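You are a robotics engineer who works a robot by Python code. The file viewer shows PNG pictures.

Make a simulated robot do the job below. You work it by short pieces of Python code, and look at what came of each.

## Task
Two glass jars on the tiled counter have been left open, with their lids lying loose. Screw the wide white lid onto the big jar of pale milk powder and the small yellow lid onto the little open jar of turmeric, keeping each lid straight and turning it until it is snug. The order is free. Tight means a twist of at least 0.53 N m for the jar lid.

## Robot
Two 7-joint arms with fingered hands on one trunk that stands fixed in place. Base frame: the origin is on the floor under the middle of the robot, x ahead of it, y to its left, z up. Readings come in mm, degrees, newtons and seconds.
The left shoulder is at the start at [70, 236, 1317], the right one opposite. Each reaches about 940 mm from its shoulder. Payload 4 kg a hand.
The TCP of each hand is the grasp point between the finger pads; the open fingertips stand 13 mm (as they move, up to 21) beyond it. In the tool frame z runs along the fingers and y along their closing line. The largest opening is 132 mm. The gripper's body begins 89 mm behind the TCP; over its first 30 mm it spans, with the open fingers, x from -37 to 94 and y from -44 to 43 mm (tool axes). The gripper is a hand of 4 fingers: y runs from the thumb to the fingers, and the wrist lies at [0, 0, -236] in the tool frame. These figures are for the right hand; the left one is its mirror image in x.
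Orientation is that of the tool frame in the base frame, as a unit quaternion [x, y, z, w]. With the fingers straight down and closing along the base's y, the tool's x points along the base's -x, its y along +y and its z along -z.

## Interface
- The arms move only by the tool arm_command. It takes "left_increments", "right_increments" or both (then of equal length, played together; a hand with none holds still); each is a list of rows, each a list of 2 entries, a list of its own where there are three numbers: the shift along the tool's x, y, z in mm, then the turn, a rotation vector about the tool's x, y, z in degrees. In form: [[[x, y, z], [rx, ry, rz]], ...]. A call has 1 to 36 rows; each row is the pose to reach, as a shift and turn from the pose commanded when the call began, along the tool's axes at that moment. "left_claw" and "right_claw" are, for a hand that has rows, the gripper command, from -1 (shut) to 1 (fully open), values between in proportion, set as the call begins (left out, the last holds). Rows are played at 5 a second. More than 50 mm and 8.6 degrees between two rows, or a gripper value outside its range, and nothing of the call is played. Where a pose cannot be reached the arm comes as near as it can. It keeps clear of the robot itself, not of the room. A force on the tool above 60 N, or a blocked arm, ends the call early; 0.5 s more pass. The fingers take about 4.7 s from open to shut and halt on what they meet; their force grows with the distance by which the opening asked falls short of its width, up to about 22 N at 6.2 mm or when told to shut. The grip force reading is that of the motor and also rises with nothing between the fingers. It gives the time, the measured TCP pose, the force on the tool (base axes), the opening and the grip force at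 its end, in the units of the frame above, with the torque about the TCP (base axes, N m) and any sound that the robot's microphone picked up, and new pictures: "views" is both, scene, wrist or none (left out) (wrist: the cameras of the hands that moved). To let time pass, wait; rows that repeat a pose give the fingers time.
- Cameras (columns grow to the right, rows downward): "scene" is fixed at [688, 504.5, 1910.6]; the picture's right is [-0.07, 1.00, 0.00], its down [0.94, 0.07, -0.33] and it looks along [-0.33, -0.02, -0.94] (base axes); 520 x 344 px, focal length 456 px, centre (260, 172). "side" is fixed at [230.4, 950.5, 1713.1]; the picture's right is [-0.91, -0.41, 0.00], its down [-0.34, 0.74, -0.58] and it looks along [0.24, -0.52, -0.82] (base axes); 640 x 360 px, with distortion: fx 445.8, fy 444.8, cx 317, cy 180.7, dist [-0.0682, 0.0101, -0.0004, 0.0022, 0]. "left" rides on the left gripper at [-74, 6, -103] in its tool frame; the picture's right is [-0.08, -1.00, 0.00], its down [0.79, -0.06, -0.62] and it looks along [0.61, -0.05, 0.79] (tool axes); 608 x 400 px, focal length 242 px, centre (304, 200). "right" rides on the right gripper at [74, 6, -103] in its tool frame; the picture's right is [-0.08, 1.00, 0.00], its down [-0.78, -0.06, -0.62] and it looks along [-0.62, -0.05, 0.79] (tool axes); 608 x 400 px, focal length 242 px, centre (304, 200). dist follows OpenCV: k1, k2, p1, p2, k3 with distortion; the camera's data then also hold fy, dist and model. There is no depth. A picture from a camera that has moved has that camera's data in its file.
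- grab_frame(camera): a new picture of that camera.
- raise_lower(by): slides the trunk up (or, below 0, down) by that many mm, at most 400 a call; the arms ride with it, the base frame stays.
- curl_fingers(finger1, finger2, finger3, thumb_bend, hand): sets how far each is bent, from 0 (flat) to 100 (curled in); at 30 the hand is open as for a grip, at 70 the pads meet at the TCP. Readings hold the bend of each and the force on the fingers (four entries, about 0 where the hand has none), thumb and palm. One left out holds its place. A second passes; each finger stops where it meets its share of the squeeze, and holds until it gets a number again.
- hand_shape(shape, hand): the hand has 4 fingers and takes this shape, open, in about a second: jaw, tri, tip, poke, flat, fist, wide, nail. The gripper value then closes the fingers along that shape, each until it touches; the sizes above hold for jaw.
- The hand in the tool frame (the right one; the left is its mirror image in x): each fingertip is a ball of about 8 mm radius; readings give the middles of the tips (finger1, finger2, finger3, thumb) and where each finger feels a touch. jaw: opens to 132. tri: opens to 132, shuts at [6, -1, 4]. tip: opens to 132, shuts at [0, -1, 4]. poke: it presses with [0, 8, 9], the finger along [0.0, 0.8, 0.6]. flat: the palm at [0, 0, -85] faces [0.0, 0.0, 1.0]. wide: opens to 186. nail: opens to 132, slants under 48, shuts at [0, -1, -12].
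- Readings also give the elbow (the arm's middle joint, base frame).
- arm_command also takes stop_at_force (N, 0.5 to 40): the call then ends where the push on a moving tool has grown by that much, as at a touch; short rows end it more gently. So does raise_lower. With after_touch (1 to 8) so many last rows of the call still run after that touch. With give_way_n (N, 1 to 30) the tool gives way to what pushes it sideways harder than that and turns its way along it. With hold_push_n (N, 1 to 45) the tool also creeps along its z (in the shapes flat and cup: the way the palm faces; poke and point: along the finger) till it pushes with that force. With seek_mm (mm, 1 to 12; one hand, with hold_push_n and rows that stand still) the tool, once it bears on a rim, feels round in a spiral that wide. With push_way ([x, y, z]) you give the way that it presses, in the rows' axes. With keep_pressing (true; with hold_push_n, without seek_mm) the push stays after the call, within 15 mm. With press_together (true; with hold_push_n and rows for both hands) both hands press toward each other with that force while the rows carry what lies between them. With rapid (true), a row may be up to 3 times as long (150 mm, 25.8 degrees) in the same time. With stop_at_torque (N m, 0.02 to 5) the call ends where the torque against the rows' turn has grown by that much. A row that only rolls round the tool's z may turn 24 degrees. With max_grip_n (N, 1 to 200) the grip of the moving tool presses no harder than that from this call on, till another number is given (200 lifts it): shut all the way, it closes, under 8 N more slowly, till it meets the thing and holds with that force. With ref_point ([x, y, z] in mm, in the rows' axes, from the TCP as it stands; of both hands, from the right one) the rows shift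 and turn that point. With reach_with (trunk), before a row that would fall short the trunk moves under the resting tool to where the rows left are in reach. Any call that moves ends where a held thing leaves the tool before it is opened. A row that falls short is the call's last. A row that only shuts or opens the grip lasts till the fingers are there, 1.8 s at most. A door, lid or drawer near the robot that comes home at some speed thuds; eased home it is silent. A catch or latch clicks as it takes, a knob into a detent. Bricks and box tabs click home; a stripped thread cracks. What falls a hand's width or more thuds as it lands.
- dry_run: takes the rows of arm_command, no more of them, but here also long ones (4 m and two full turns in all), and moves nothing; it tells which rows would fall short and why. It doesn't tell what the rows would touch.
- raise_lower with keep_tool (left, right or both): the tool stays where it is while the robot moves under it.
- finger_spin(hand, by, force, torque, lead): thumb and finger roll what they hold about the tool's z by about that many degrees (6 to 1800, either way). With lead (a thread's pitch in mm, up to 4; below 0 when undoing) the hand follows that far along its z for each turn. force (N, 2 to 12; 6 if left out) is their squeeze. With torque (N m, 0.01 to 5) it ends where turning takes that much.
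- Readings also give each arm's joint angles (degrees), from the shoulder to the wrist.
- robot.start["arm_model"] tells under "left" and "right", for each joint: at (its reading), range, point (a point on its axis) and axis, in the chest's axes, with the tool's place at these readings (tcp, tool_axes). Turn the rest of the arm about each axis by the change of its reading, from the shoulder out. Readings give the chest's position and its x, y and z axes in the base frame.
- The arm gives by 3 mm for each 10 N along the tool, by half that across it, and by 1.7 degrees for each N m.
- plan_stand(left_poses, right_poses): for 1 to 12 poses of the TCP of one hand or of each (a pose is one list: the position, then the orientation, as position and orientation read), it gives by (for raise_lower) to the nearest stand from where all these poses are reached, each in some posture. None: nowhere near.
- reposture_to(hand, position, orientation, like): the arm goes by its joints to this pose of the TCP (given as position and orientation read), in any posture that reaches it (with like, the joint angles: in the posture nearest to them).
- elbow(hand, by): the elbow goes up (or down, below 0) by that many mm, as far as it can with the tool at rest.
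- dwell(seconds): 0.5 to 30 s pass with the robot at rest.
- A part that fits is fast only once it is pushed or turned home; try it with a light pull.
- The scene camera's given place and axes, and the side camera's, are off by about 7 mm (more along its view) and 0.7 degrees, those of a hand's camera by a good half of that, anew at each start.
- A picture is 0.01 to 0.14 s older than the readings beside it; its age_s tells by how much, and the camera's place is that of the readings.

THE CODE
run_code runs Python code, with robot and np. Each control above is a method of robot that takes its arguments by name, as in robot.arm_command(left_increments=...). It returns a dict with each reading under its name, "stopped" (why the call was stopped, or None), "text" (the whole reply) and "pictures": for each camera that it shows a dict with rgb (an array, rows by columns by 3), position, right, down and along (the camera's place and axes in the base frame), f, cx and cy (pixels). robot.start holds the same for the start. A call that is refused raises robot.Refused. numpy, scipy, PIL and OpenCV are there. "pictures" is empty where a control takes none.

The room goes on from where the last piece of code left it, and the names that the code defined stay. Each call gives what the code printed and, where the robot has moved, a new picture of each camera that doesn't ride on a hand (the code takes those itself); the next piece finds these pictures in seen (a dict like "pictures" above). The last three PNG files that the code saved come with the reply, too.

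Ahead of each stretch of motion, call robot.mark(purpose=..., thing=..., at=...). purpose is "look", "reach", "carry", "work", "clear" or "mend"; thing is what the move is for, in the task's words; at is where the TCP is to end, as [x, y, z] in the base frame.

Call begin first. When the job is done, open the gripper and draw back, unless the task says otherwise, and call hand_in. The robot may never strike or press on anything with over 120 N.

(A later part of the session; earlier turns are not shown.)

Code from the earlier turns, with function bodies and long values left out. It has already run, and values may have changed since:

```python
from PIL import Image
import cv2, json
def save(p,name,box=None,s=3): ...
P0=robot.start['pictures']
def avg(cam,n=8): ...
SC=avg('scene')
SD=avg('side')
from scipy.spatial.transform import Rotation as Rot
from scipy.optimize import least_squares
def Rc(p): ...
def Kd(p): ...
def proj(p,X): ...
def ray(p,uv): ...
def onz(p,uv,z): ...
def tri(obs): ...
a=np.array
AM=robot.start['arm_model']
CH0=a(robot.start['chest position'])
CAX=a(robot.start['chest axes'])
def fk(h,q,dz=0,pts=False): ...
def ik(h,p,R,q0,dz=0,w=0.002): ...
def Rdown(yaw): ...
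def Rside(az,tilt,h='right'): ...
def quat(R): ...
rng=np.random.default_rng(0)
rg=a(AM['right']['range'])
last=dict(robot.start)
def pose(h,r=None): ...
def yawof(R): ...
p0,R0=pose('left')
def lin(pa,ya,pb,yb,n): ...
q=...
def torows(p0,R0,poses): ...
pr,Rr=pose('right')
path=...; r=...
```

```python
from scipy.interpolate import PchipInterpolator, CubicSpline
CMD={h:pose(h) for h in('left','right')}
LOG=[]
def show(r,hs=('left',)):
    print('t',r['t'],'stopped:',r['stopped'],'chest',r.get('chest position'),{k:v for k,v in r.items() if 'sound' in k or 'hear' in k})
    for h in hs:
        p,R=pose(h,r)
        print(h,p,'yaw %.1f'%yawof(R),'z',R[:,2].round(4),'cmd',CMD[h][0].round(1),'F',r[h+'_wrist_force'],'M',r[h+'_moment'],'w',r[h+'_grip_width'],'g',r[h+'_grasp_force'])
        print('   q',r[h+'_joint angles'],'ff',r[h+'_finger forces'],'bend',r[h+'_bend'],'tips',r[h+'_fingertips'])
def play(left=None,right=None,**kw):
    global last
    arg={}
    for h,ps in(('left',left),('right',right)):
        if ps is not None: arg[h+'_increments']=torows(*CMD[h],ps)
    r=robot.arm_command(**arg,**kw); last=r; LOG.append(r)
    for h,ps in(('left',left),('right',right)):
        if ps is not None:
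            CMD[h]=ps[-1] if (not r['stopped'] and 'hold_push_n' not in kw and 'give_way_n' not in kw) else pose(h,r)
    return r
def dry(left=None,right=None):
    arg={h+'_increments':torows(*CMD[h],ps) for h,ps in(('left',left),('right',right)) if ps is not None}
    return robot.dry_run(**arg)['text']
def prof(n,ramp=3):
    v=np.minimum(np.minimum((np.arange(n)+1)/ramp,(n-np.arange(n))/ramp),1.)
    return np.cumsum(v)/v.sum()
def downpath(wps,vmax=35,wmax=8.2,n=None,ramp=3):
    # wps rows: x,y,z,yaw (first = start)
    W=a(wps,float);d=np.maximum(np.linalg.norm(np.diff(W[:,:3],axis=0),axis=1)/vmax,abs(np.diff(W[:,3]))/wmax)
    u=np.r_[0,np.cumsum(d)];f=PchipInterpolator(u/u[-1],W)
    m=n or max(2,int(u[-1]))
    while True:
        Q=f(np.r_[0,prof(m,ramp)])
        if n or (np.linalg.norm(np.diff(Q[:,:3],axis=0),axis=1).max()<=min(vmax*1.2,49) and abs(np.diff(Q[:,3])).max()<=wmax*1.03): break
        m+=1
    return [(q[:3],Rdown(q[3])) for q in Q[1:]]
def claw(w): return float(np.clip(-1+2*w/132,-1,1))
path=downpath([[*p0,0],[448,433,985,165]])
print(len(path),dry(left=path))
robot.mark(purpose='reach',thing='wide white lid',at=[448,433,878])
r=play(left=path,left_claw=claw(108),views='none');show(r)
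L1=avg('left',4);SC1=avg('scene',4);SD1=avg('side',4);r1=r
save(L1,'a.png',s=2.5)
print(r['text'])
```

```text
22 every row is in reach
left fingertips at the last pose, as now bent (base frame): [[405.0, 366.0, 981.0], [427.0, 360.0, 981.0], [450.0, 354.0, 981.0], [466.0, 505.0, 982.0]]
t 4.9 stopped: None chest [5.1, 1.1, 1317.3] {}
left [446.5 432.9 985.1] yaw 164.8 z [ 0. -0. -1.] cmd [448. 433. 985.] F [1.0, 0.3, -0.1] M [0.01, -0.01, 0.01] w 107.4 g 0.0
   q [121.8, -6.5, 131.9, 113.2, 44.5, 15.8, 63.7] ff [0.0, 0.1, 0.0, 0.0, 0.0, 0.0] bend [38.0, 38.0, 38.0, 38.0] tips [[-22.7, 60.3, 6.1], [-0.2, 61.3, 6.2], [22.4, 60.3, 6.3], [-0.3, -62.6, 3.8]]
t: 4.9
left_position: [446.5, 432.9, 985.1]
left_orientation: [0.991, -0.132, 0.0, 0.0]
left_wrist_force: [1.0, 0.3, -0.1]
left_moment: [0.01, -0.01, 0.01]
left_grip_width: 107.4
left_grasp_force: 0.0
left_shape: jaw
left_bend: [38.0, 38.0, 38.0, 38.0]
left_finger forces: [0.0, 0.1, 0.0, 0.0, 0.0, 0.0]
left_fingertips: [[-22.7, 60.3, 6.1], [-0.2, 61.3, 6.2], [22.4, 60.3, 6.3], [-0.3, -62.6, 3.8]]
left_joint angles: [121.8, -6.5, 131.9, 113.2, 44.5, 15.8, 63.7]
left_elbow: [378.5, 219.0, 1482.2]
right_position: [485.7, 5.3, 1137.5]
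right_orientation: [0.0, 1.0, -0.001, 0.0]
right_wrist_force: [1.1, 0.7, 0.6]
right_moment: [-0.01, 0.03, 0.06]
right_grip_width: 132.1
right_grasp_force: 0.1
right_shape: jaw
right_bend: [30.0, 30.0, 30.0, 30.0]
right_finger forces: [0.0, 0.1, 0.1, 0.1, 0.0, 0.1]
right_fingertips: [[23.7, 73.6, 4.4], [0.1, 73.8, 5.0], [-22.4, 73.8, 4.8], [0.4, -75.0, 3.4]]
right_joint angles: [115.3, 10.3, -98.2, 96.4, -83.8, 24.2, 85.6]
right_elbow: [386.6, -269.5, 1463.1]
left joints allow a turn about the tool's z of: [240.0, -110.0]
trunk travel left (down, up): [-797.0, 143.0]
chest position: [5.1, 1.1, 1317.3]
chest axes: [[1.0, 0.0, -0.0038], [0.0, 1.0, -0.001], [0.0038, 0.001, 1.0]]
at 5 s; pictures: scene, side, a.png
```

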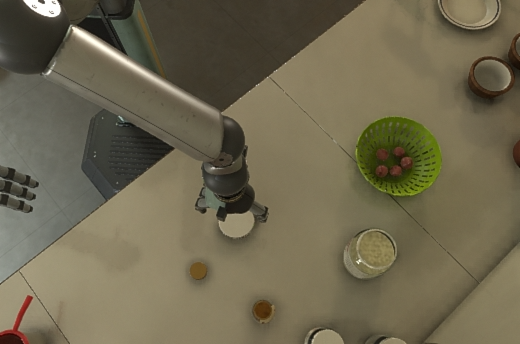

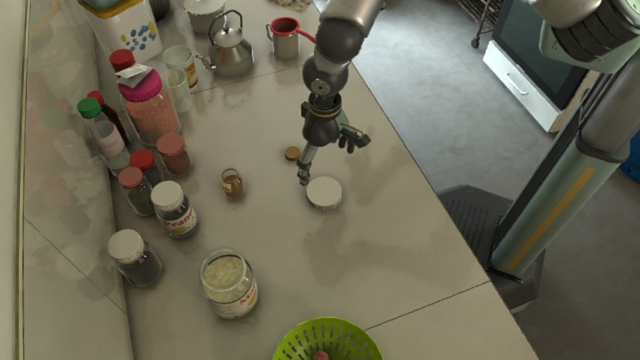

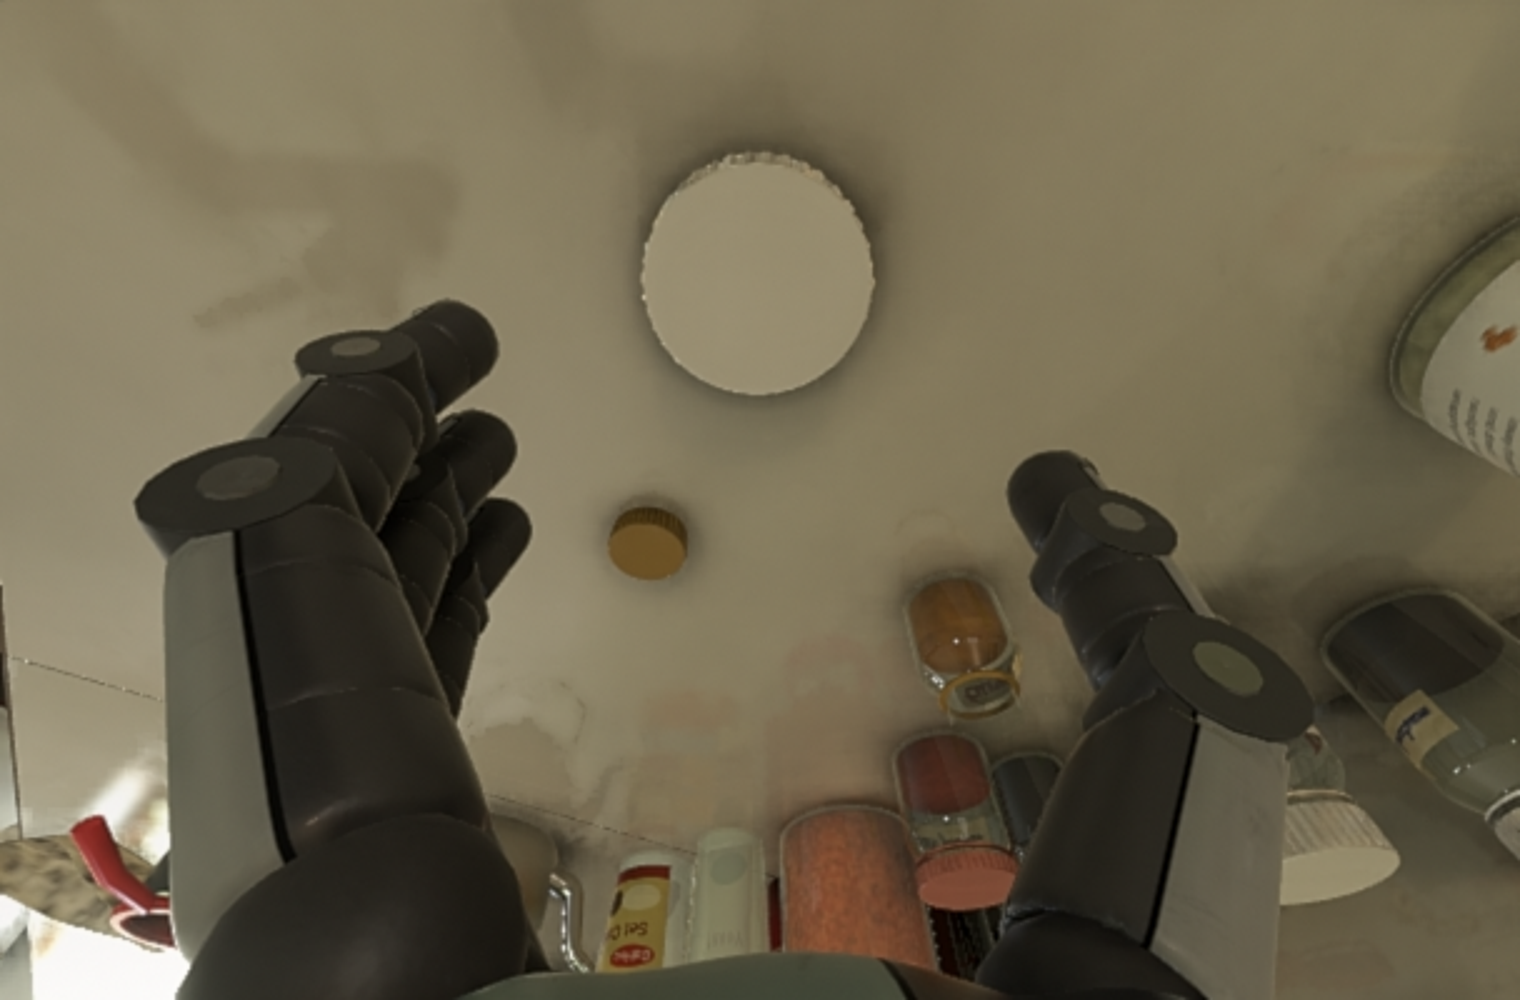

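```python
from scipy.ndimage import map_coordinates, gaussian_filter1d
def circ(c,r,n=90,R=np.eye(3),t=None):
    t=np.linspace(0,2*np.pi,n,endpoint=False) if t is None else t
    return a(c)+np.c_[r*np.cos(t),r*np.sin(t),0*t]@R.T
def sph(p,c,r=8,n=40):
    v=c-p['position'];d=np.linalg.norm(v);v=v/d
    e=np.cross(v,[.3,.5,.1]);e/=np.linalg.norm(e)
    return circ(c-v*r*r/d,r*np.sqrt(1-r*r/d/d),n,np.c_[e,np.cross(v,e),v])
def overlay(p,sets,name=None,box=None,s=3,px=(),gain=1):
    im=Image.fromarray(np.clip(p['rgb']*gain,0,255).astype(np.uint8)); box=box or (0,0,im.width,im.height)
    im=im.crop(box); im=np.array(im.resize((int(im.width*s),int(im.height*s)),Image.BICUBIC))
    for X in sets:
        for u in proj(p,X): cv2.circle(im,tuple(int(x) for x in np.round(((u-box[:2])*s-.5))),1,(255,0,0),-1)
    for U in px:
        for u in U: cv2.circle(im,tuple(int(x) for x in np.round(((u-box[:2])*s-.5))),1,(0,255,255),-1)
    if name: Image.fromarray(im).save(name)
    return im
def tips(h,r):
    p,R=pose(h,r); return p+a(r[h+'_fingertips'])@R.T
print(tri([(SC,a([170+400/6,185+212/6])),(SD,a([811,478])/2.5),(L1,a([759,282])/2.5)]))
print(tri([(SC,a([170+170/6,185+514/6])),(SD,a([731,381])/2.5),(L1,a([648,552])/2.5),(P0['right'],a([1064,228])/2)]))
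print(tri([(SC,a([170+557/6,185+747/6])),(SD,a([576,438])/2.5),(L1,a([980,694])/2.5)]))
overlay(L1,[sph(L1,c) for c in tips('left',r1)]+[circ([448.5,433.4,877],41.5),circ([567.8,356.5,868.6],19.5),circ([643.6,506.8,919.4],18)],'a.png',(100,40,500,320),4,gain=1.4)
A=overlay(SC1,[sph(SC1,c,n=12) for c in tips('left',r1)],None,(180,170,290,250),7,gain=1.4)
B=overlay(SD1,[sph(SD1,c,n=12) for c in tips('left',r1)],None,(275,120,385,200),7,gain=1.4)
C=overlay(SC,[sph(SC,c,n=12) for c in tips('left',robot.start)],None,(235,0,345,80),7,gain=1.4)
D=overlay(SD,[sph(SD,c,n=12) for c in tips('left',robot.start)],None,(410,170,520,250),7,gain=1.4)
Image.fromarray(np.vstack([np.hstack([A,B]),np.hstack([C,D])])).save('b.png')
print({k:v for k,v in L1.items() if k!='rgb'})
```

```text
(array([446.3, 431.9, 871.5]), [array([-0.6, -0.6]), array([0.8, 1.3]), array([0.7, 5. ])])
(array([566.3, 354. , 864. ]), [array([-1. , -0.8]), array([0.7, 0.8]), array([ 1.7, -0.1]), array([-0.6,  2.3])])
(array([644.3, 505.1, 914.1]), [array([-1.1,  0.1]), array([0.1, 0.8]), array([1.2, 1. ])])
{'position': array([ 372.6,  446.2, 1087. ]), 'right': array([ 0.1843,  0.9829, -0.0032]), 'down': array([ 0.7747, -0.1433,  0.6158]), 'along': array([ 0.6049, -0.1159, -0.7879]), 'f': 241.5, 'cx': 304.0, 'cy': 200.0, 'age_s': 0.025}
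at 5 s; pictures: a.png, b.png
```

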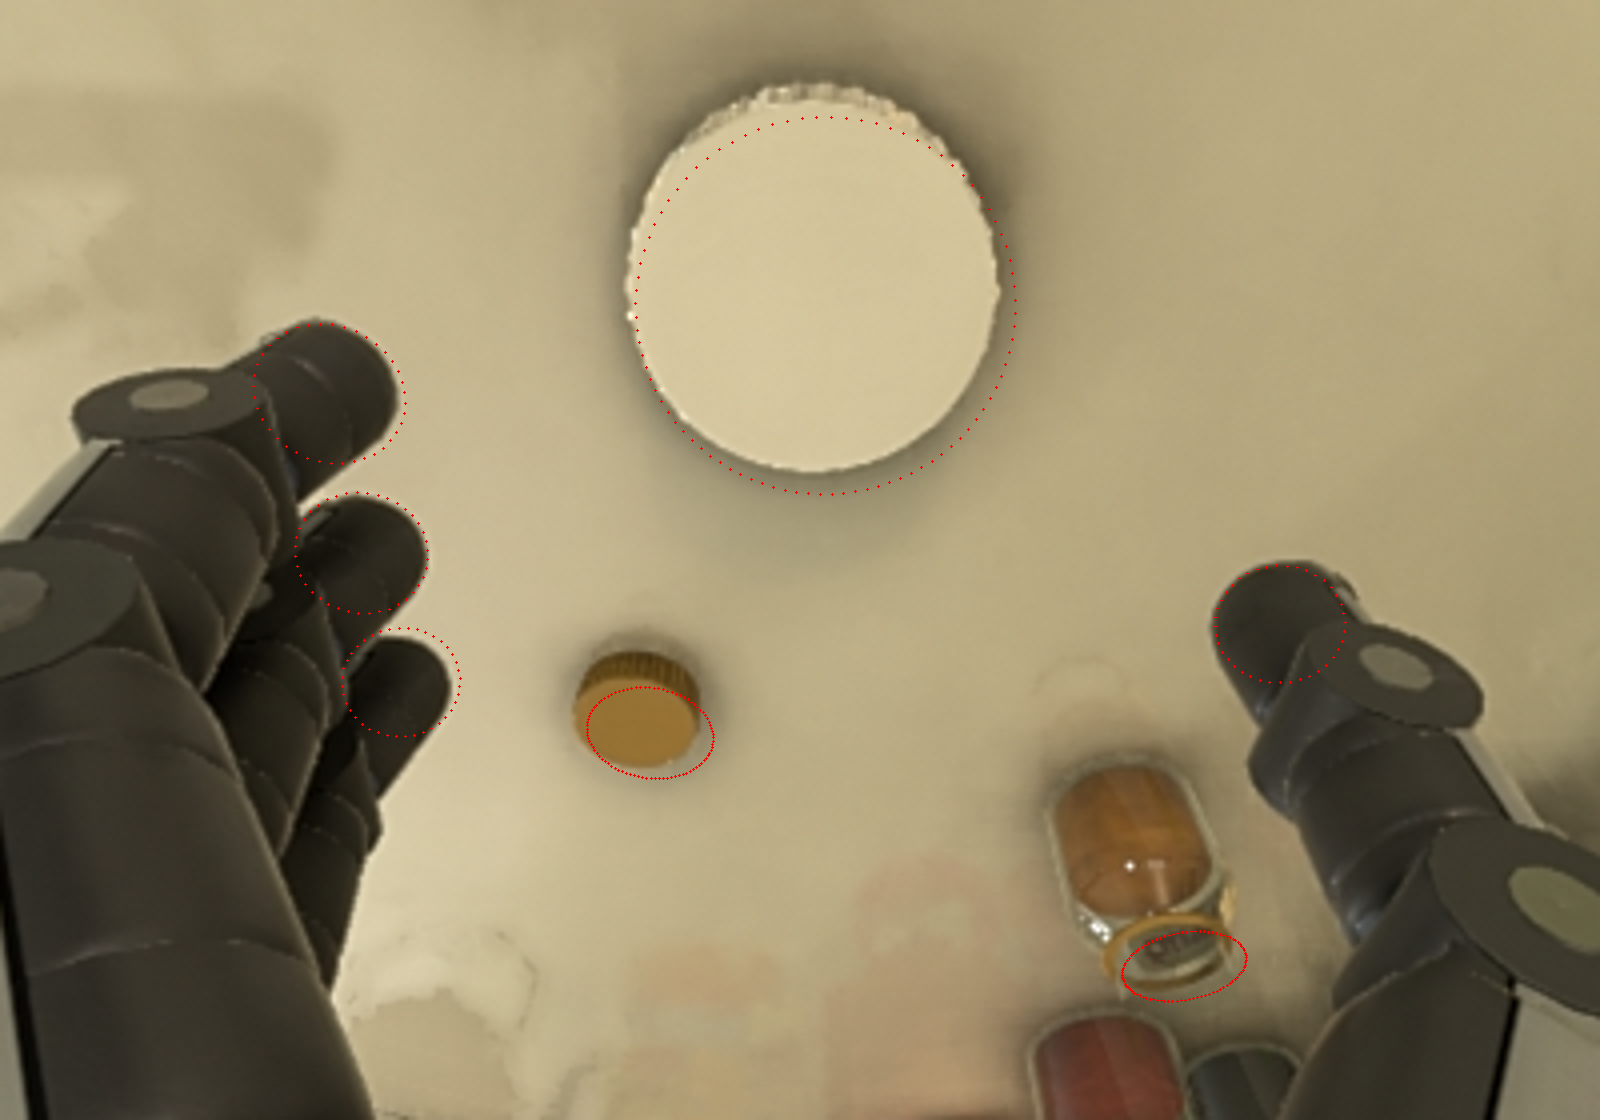

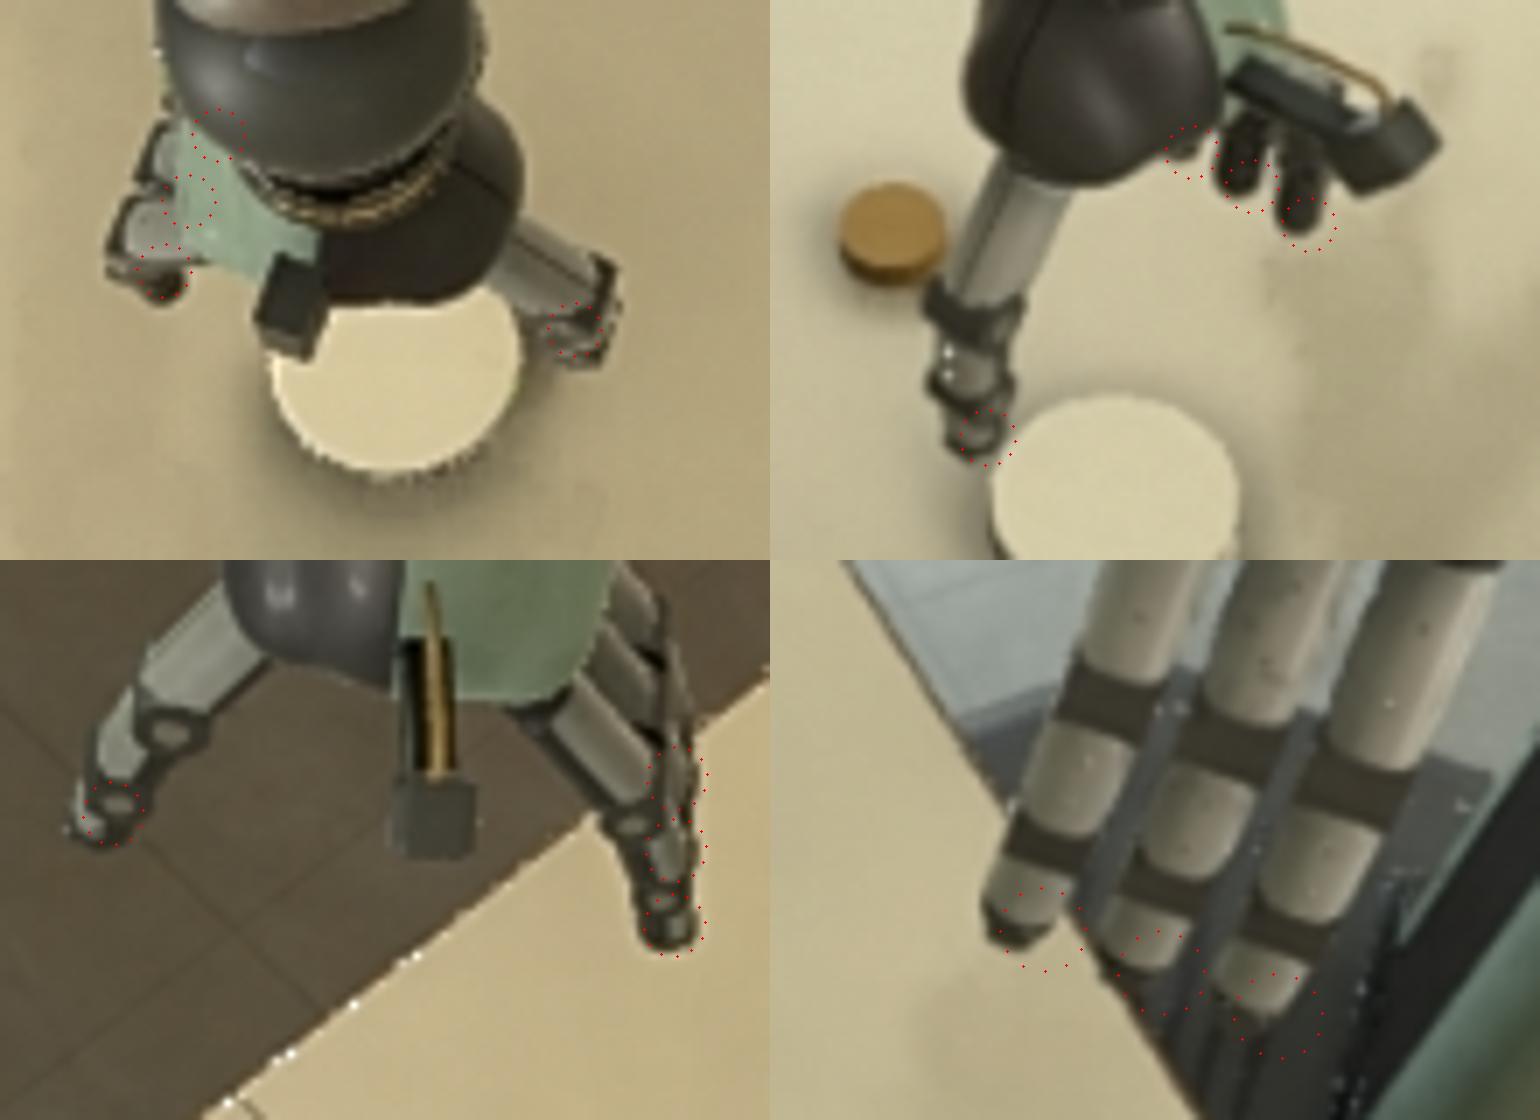

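```python
def edgepts(p,c,r,win=4,n=72,mode='out_dark',R=np.eye(3),chan=None,t=None,th=2):
    g=p['rgb'].astype(float)@(a(chan) if chan is not None else np.ones(3)/3)
    t=np.linspace(0,2*np.pi,n,endpoint=False) if t is None else t
    U=proj(p,circ(c,r,R=R,t=t));U2=proj(p,circ(c,r,R=R,t=t+1e-3));U3=proj(p,circ(c,r+.1,R=R,t=t))
    out=[];s=np.arange(-win,win+.01,.1)
    for u,u2,u3 in zip(U,U2,U3):
        d=u2-u;d/=np.linalg.norm(d);nn=a([d[1],-d[0]]);nn*=np.sign(nn@(u3-u))
        v=0
        for o in(-.7,0,.7):
            q=u+o*d+np.outer(s,nn)-.5; v=v+map_coordinates(g,[q[:,1],q[:,0]],order=1,mode='nearest')/3
        if mode=='out_dark': e=-gaussian_filter1d(v,5,order=1,mode='nearest')*10
        elif mode=='out_light': e=gaussian_filter1d(v,5,order=1,mode='nearest')*10
        elif mode=='ridge': e=-gaussian_filter1d(v-v.mean(),8,order=2,mode='nearest')*100
        k=e.argmax()
        if 2<k<len(s)-3 and e[k]>th: out.append(u+s[k]*nn)
    return a(out)
def rays(p,U):
    K,d=Kd(p);n=cv2.undistortPoints(a(U,float).reshape(-1,1,2),K,d).reshape(-1,2)
    return np.c_[n,np.ones(len(n))]@Rc(p)
def cres(p,U,c,r):
    V=rays(p,U);o=a(p['position']);X=o+V*((c[2]-o[2])/V[:,2])[:,None]
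    t=np.arctan2(X[:,1]-c[1],X[:,0]-c[0]);u=proj(p,circ(c,r,t=t));d=proj(p,circ(c,r,t=t+1e-3))-u
    d/=np.linalg.norm(d,axis=1)[:,None]
    return (U-u)[:,0]*d[:,1]-(U-u)[:,1]*d[:,0]
def fitc(p,U,c,r,fix='z'):
    if fix=='z':
        s=least_squares(lambda x:cres(p,U,[x[0],x[1],c[2]],x[2]),[c[0],c[1],r],loss='cauchy',f_scale=.4); return a([s.x[0],s.x[1],c[2]]),s.x[2],s.fun
    s=least_squares(lambda x:cres(p,U,x,r),c,loss='cauchy',f_scale=.4); return s.x,r,s.fun
def getc(p,uv,z,r,**kw):
    c=onz(p,uv,z);w=kw.pop('win',2.5)
    for ww in(w,1.5):
        U=edgepts(p,c,r,win=ww,**kw);c,r,f=fitc(p,U,c,r)
    print(c.round(1),round(r,2),len(U),np.median(abs(f)).round(2));return U[abs(f)<.8]
YC=[1,0,-1]
COBS=[('W','scene',SC,getc(SC,[170+400/6,185+212/6],870,41.5)),
('W','side',SD,getc(SD,[180+866/6,130+367/6],870,41.5)),
('W','left',L1,getc(L1,[303.5,113],870,41.5,win=4)),
('Y','scene',SC,getc(SC,[170+170/6,185+514/6],863,19.5,chan=YC)),
('Y','side',SD,getc(SD,[180+675/6,130+133/6],863,19.5,chan=[1.2,0,-1])),
('Y','left',L1,getc(L1,[100+636/4,40+722/4],863,19.5,chan=[1.2,0,-1])),
('B','scene',SC,getc(SC,[170+1240/6,185+383/6],985,39,mode='ridge',chan=[0,0,1])),
('B','side',SD,getc(SD,[180+258/6,130+840/6],985,39,mode='ridge',chan=[0,0,1])),
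('S','side',SD,getc(SD,[180+301/6,130+272/6],913,17.5,mode='ridge',chan=[.5,0,-1],t=np.radians(np.arange(-150,50,5)))),
('S','left',L1,getc(L1,[100+1168/4,40+953/4],913,17.5,mode='ridge',chan=YC)),
]
ims=[overlay(SC,[],None,(170,190,410,330),6,px=[o[3] for o in COBS if o[1]=='scene']),overlay(SD,[],None,(150,135,390,300),6,px=[o[3] for o in COBS if o[1]=='side'])]
Image.fromarray(np.vstack(ims)).save('a.png')
overlay(L1,[],'b.png',(200,50,450,300),5,px=[o[3] for o in COBS if o[1]=='left']);
```

```text
[447.1 432.6 870. ] 41.16 72 0.11
[450.2 428.2 870. ] 40.54 72 0.09
[445.2 430.9 870. ] 41.53 70 0.29
[567.7 356.  863. ] 18.87 72 0.09
[569.1 352.1 863. ] 17.86 72 0.1
[567.2 350.7 863. ] 19.04 72 0.1
[513.4 730.1 985. ] 39.25 70 0.09
[513.9 726.7 985. ] 38.76 71 0.08
[646.5 503.5 913. ] 17.29 40 0.03
[645.3 503.6 913. ] 17.51 59 0.07
at 5 s; pictures: a.png, b.png
```

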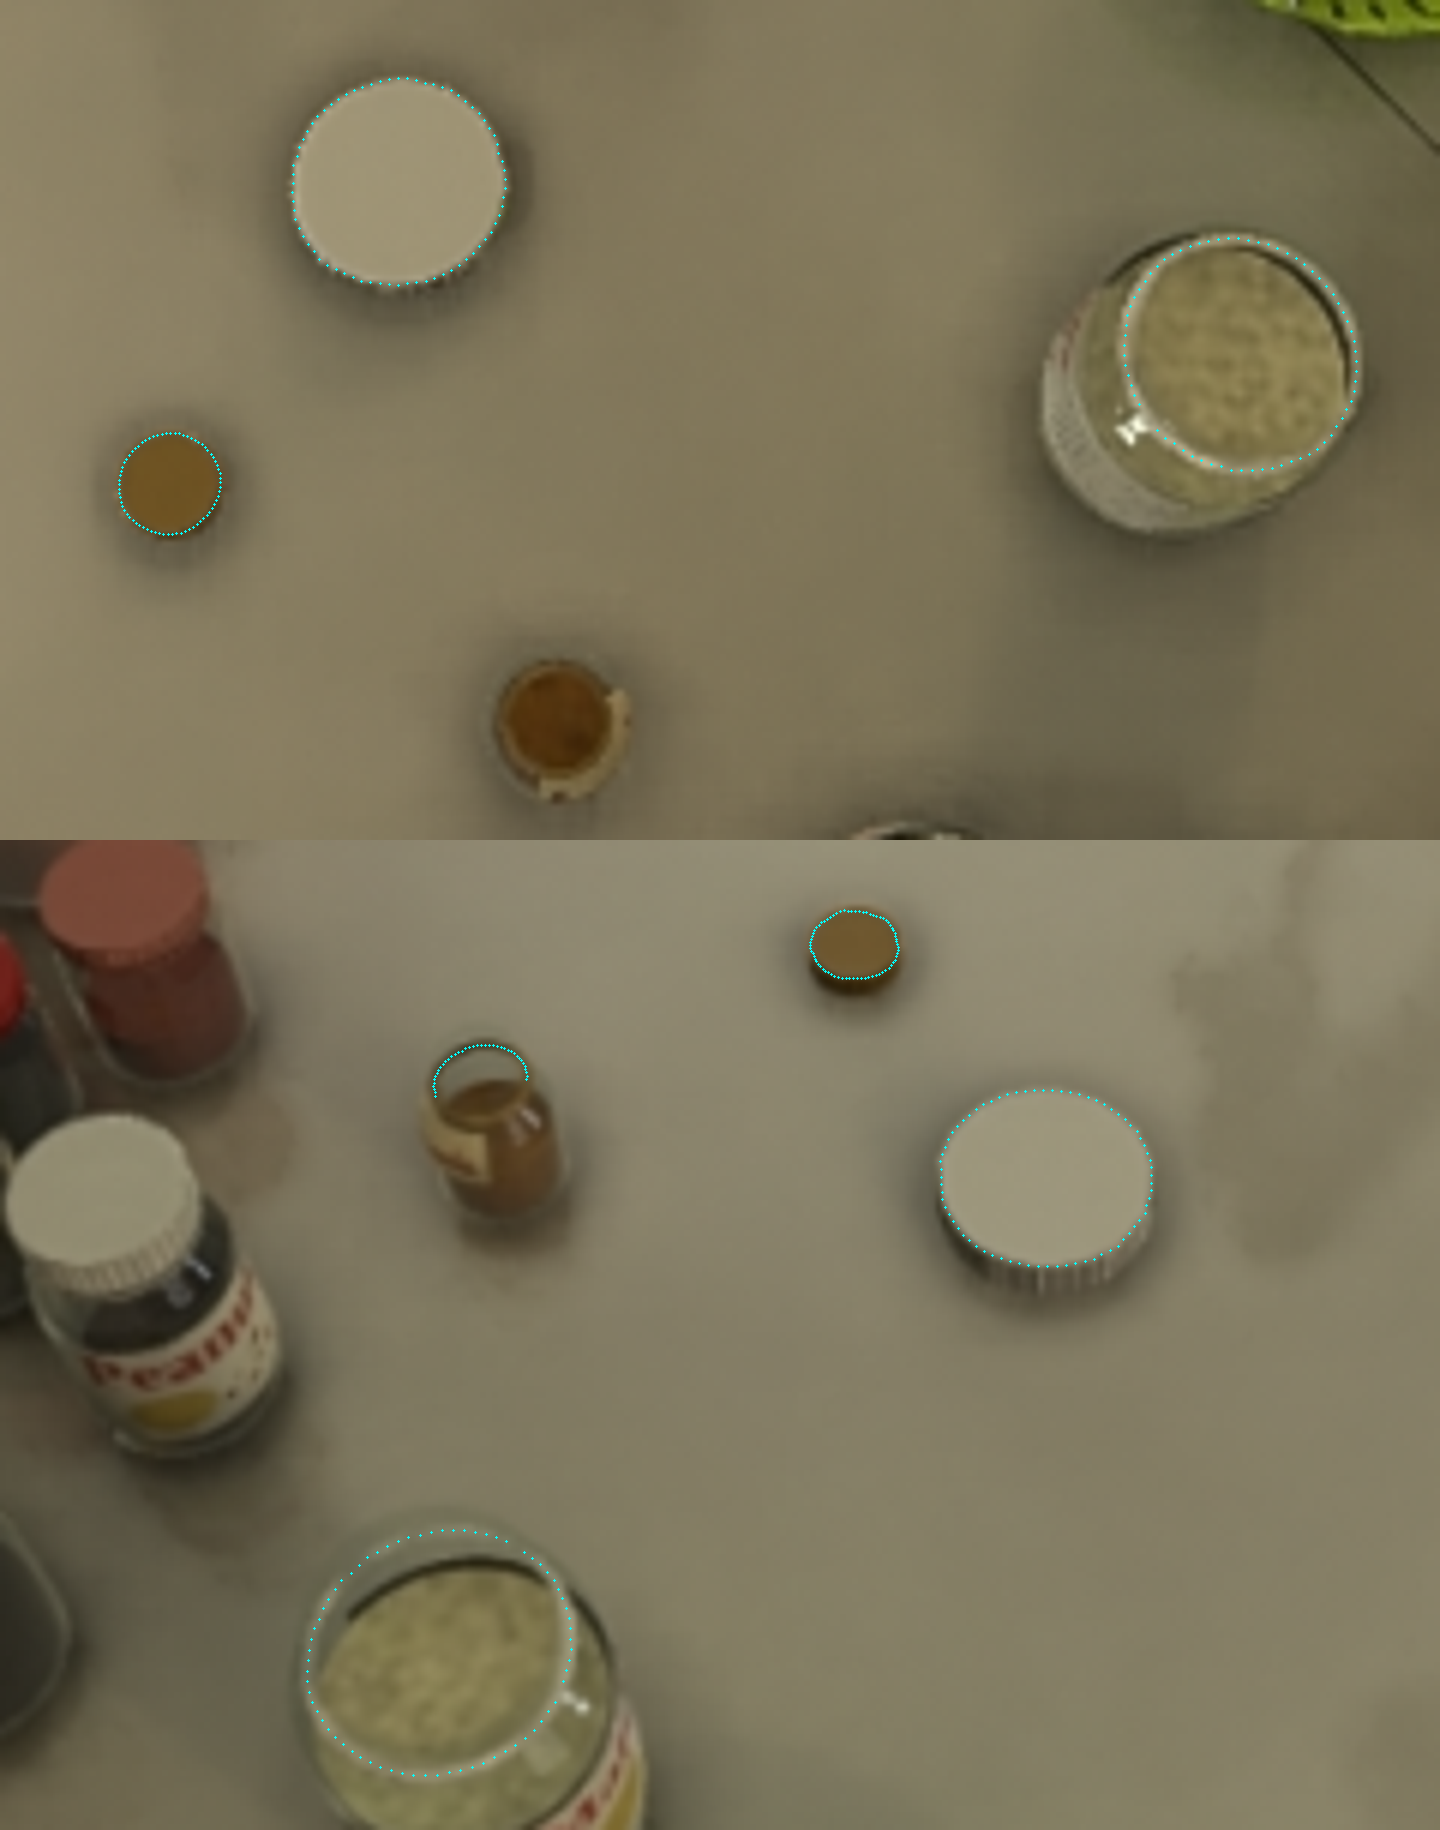

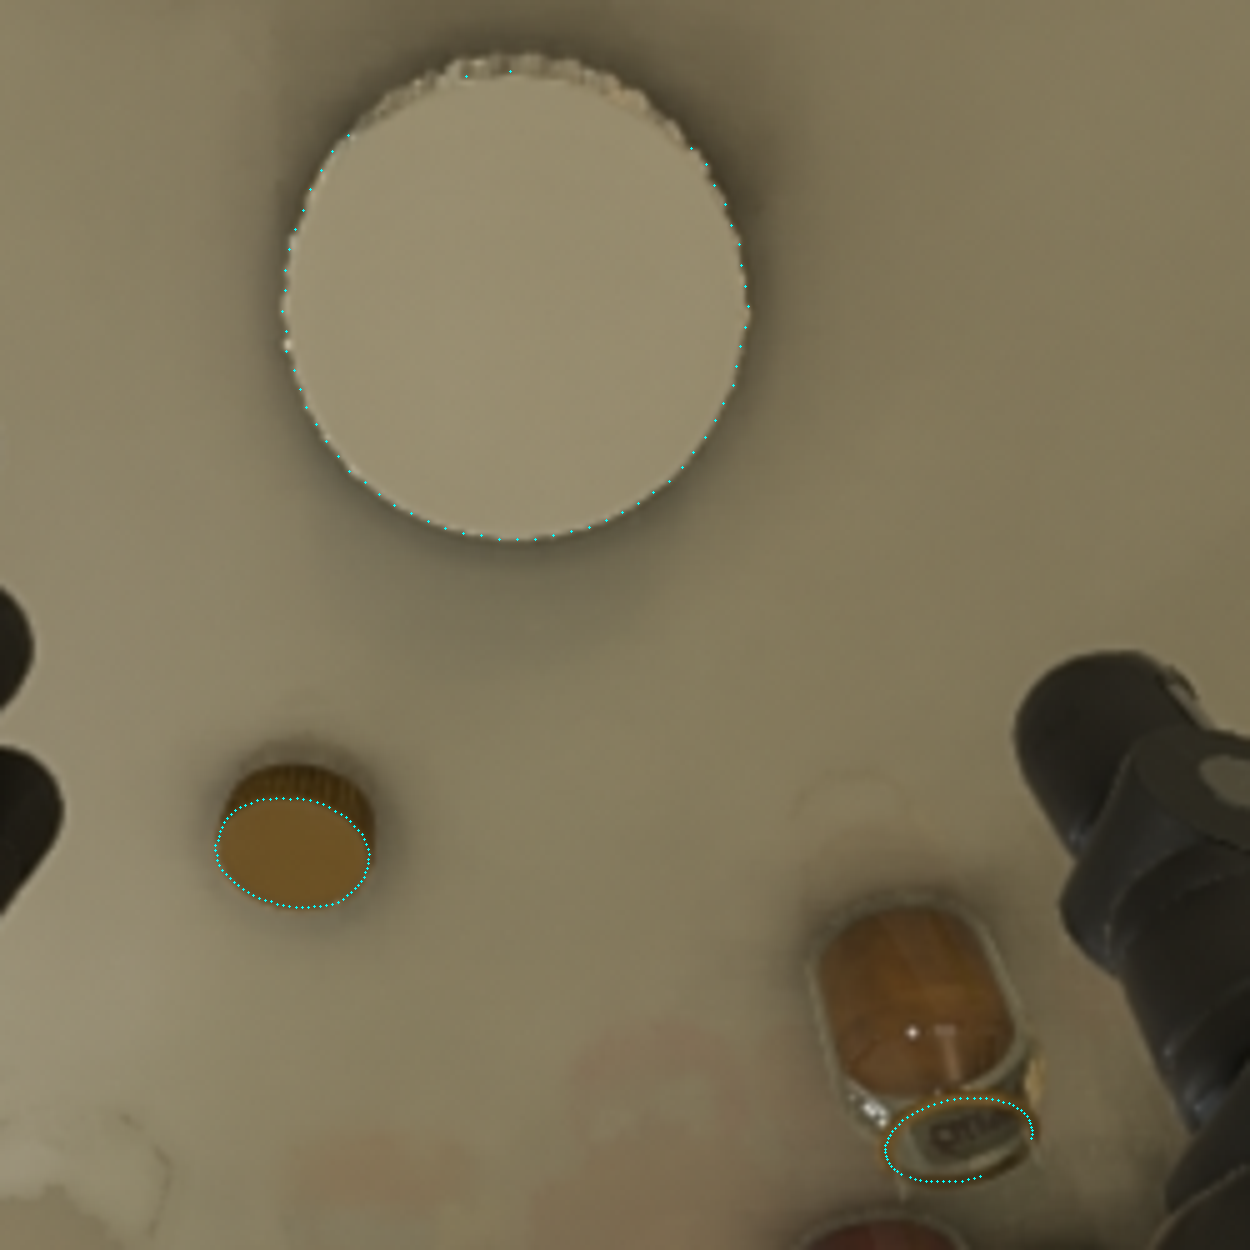

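```python
CAMS=['scene','side','left','right']
def corr(p,d):
    q={k:p[k] for k in p}; R=Rc(p)
    q['position']=a(p['position'])+d[:3]@R
    R2=Rot.from_rotvec(np.radians(d[3:6])).as_matrix()@R
    q['right'],q['down'],q['along']=R2; return q
t0=tips('left',robot.start);t1=tips('left',r1);tr0=tips('right',robot.start)
KOBS=[('scene',SC,t1[2],[180+163/7,170+278/7],1),('side',SD,t1[0],[(1301-770)/7+275,211/7+120],.7),('side',SD,t1[1],[(1239-770)/7+275,175/7+120],.7),
('side',SD,t1[3],[(975-770)/7+275,433/7+120],1.2),('scene',SC,t0[3],[103/7+235,260/7],1),('scene',SC,t0[0],[667/7+235,362/7],1),('side',SD,t0[0],[250/7+410,352/7+170],1.5),
('left',L1,t1[0],proj(L1,t1[0])[0]+[-.7,-.7],1.5),('left',L1,t1[1],proj(L1,t1[1])[0]+[0,0],1.5),('left',L1,t1[3],proj(L1,t1[3])[0]+[0,-.5],1.5)]
POBS=[('s1','scene',SC,a([805,231])/3,.7),('s1','side',SD,a([1224,704])/2.5,.7),('s1','left',P0['left'],a([641,284])/2,.7),
('s2','scene',SC,a([58,813])/3,.7),('s2','side',SD,a([866,139])/2.5,.7),('s2','right',P0['right'],a([541,291])/2,.7),
('Y','right',P0['right'],a([1064,228])/2,1.),('S','scene',SC,a([170+557/6,185+747/6]),.4)]
OBJ={'W':[446,431,870,41.3],'Y':[567,352,863,19],'B':[513,728,985,39],'S':[645,504,913,17.4],'s1':[52,483,850,1],'s2':[594,-60,850,1]}
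EXTRA=[lambda O:[(O['s1'][2]-O['s2'][2])/.5,(O['Y'][2]-O['s2'][2]-13)/2,(O['W'][2]-O['s2'][2]-18)/3]]
def BA():
    global OBJ,DC
    names=list(OBJ)
    def un(x): return {c:x[6*i:6*i+6] for i,c in enumerate(CAMS)},{n:x[24+4*i:28+4*i] for i,n in enumerate(names)}
    x0=np.r_[np.zeros(24),np.concatenate([OBJ[n] for n in names])]
    def f(x):
        D,O=un(x);res=[(x[24:]-x0[24:])/100]
        for c in CAMS: res.append(D[c]/(a([4,4,8,.45,.45,.45])*(1 if c in CAMS[:2] else .55)))
        for n,c,p,U in COBS:
            if len(U)>3: res.append(cres(corr(p,D[c]),U,O[n][:3],O[n][3])/(.3 if c in CAMS[:2] else .5)*np.sqrt(8/len(U)))
        for c,p,X,u,s in KOBS: res.append((proj(corr(p,D[c]),X)[0]-u)/s)
        for n,c,p,u,s in POBS: res.append((proj(corr(p,D[c]),O[n][:3])[0]-u)/s)
        for e in EXTRA: res.append(e(O))
        return np.concatenate(res)
    s=least_squares(f,x0,diff_step=None,x_scale=1);DC,O=un(s.x)
    sd=np.sqrt(np.diag(np.linalg.inv(s.jac.T@s.jac)));Ds,Os=un(sd)
    OBJ={n:O[n].copy() for n in names}
    print('cost',s.cost)
    for c in CAMS: print(c,DC[c].round(2),Ds[c].round(2))
    for n in names: print(n,O[n].round(1),Os[n].round(1))
np.set_printoptions(suppress=True,linewidth=200)
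BA()
q=corr(L1,DC['left'])
for n,uv in(('W',[200+505/5,50+54/5]),('Y',[200+292/5,50+763/5])):
    s=least_squares(lambda z:cres(q,a([uv]),[*OBJ[n][:2],z[0]],OBJ[n][3]),[850]);print(n,'bottom',s.x)
q=corr(SD,DC['side'])
for n,uv in(('W',[180+866/6,130+482/6]),('Y',[180+675/6,130+185/6])):
    s=least_squares(lambda z:cres(q,a([uv]),[*OBJ[n][:2],z[0]],OBJ[n][3]),[850]);print(n,'bottom',s.x)
```

```text
cost 25.498689645869394
scene [ 0.79  1.55  1.88 -0.22  0.05 -0.55] [2.92 3.16 2.97 0.18 0.16 0.13]
side [-0.77  4.21 -8.89 -0.09 -0.27 -0.11] [2.41 2.49 3.03 0.14 0.14 0.15]
left [-0.76  0.6   0.95 -0.34 -0.35  0.17] [0.69 0.62 0.79 0.17 0.18 0.15]
right [ 1.02 -0.43  0.98 -0.05 -0.04 -0.18] [1.84 1.63 2.4  0.21 0.21 0.19]
W [444.3 431.3 872.3  40.9] [0.6 0.5 1.4 0.2]
Y [563.7 353.8 865.3  18.5] [1.  0.8 1.4 0.2]
B [512.4 728.9 980.5  39.3] [1.1 1.  1.6 0.2]
S [642.7 504.6 912.9  17.4] [1.3 0.8 1.2 0.2]
s1 [ 45.5 484.5 852.4   1. ] [  1.4   1.3   2.  100. ]
s2 [587.7 -57.3 852.5   1. ] [  1.8   2.2   2.  100. ]
W bottom [855.56993368]
Y bottom [852.36277896]
W bottom [855.09180612]
Y bottom [855.14871908]
at 5 s; pictures: none, as the robot has not moved
```

```python
def cw(h='left',near=180):
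    p,R=CMD[h];y=yawof(R);y+=360*round((near-y)/360);return [*p,y]
path=downpath([cw(),[445.8,430.8,920,182],[445.8,430.8,873,188]],vmax=25)
print(len(path),dry(left=path))
r=play(left=path);show(r);r2=r
L2=avg('left',4);SD2=avg('side',4)
q=corr(L2,DC['left'])
overlay(q,[sph(q,c) for c in tips('left',r)]+[circ(OBJ[n][:3],OBJ[n][3]) for n in 'WYSB']+[circ([*OBJ['W'][:2],853.5],41)],'a.png',s=2.6,gain=1.4);
```

```text
6 every row is in reach
left fingertips at the last pose, as now bent (base frame): [[430.0, 365.0, 868.0], [453.0, 369.0, 868.0], [476.0, 372.0, 868.0], [436.0, 491.0, 870.0]]
t 7.2 stopped: None chest [5.6, 0.6, 1317.6] {}
left [445.3 429.5 875.5] yaw -171.9 z [ 0.0021 -0.0019 -1.    ] cmd [445.8 430.8 873. ] F [-0.1, -0.6, 0.6] M [0.0, -0.02, -0.02] w 107.4 g 0.0
   q [104.1, -6.1, 133.0, 105.7, 46.8, 3.1, 92.7] ff [0.1, 0.0, 0.0, 0.0, 0.0, 0.0] bend [38.0, 38.0, 38.0, 38.0] tips [[-22.7, 60.3, 6.1], [-0.2, 61.3, 6.2], [22.4, 60.3, 6.3], [-0.3, -62.6, 3.8]]
at 7 s; pictures: scene, side, a.png
```

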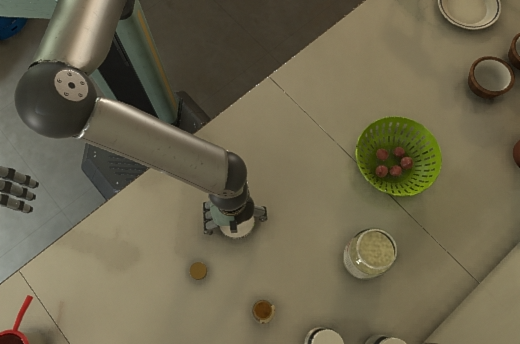

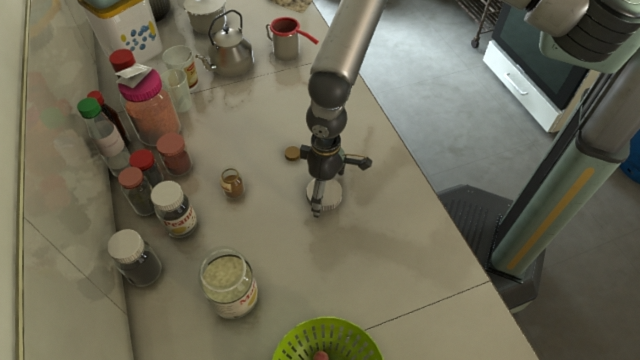

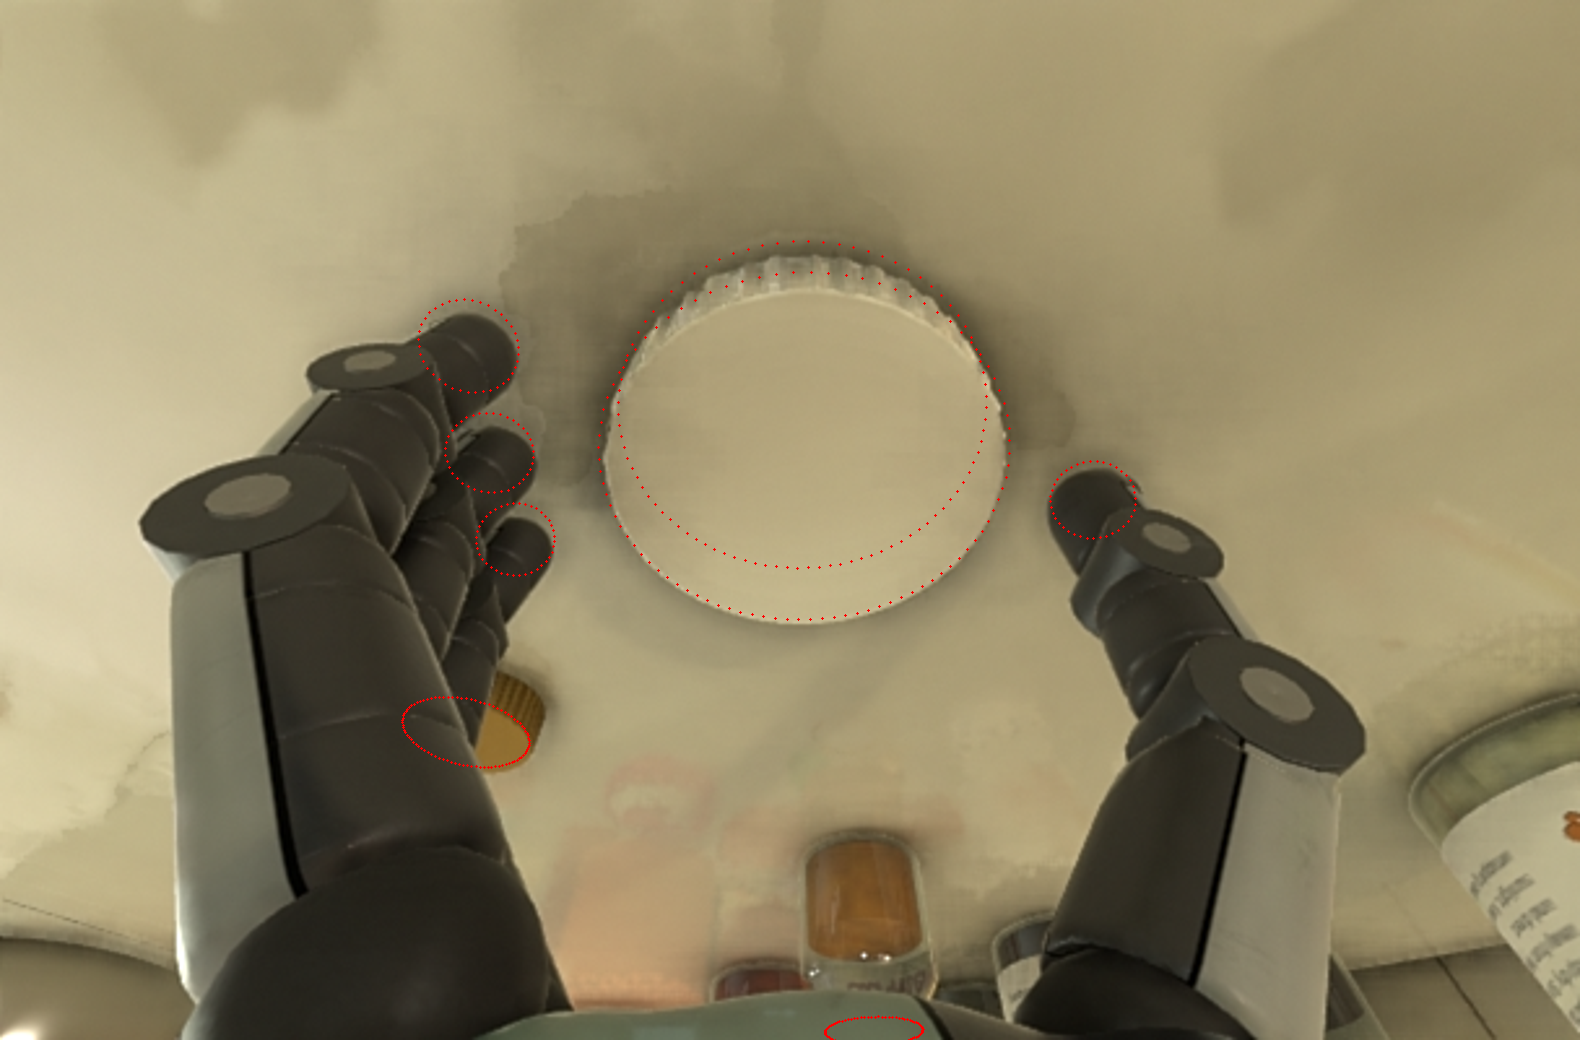

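```python
def camintool(p,r,h='left'):
    t,R=pose(h,r);return (R.T@(p['position']-t)).round(2),(Rc(p)@R).round(4)
for p,r_ in((P0['left'],robot.start),(L1,r1),(L2,r2)): print(*camintool(p,r_))
g=robot.grab_frame(camera='left');print({k:v for k,v in g.items() if k!='pictures'});print({k:v for k,v in g['pictures']['left'].items() if k!='rgb'})
print({k:v for k,v in L2.items() if k!='rgb'})
print(r2['left_orientation'])
```

```text
[ -74.1    4.6 -102.7] [[-0.0773 -0.997   0.0002]
 [ 0.7838 -0.0609 -0.6181]
 [ 0.6162 -0.0476  0.7861]]
[ -74.8     6.51 -101.9 ] [[-0.0794 -0.9969  0.0032]
 [ 0.7852 -0.0645 -0.6158]
 [ 0.6141 -0.0465  0.7879]]
[ -72.94    6.52 -102.72] [[-0.0777 -0.997  -0.0012]
 [ 0.7848 -0.0605 -0.6169]
 [ 0.6149 -0.0488  0.7871]]
{'stopped': None, 'text': 'taken', 'taken': ''}
{'position': array([373.8, 412.9, 978.1]), 'right': array([-0.2182,  0.9759, -0.0011]), 'down': array([0.767 , 0.1722, 0.6182]), 'along': array([ 0.6035,  0.134 , -0.7861]), 'f': 241.5, 'cx': 304.0, 'cy': 200.0, 'age_s': 0.029}
{'position': array([373.8, 412.9, 978.1]), 'right': array([-0.2182,  0.9759, -0.0011]), 'down': array([0.767 , 0.1722, 0.6182]), 'along': array([ 0.6035,  0.134 , -0.7861]), 'f': 241.5, 'cx': 304.0, 'cy': 200.0, 'age_s': 0.029}
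[0.997, 0.071, 0.001, 0.001]
at 7 s; pictures: none, as the robot has not moved
```

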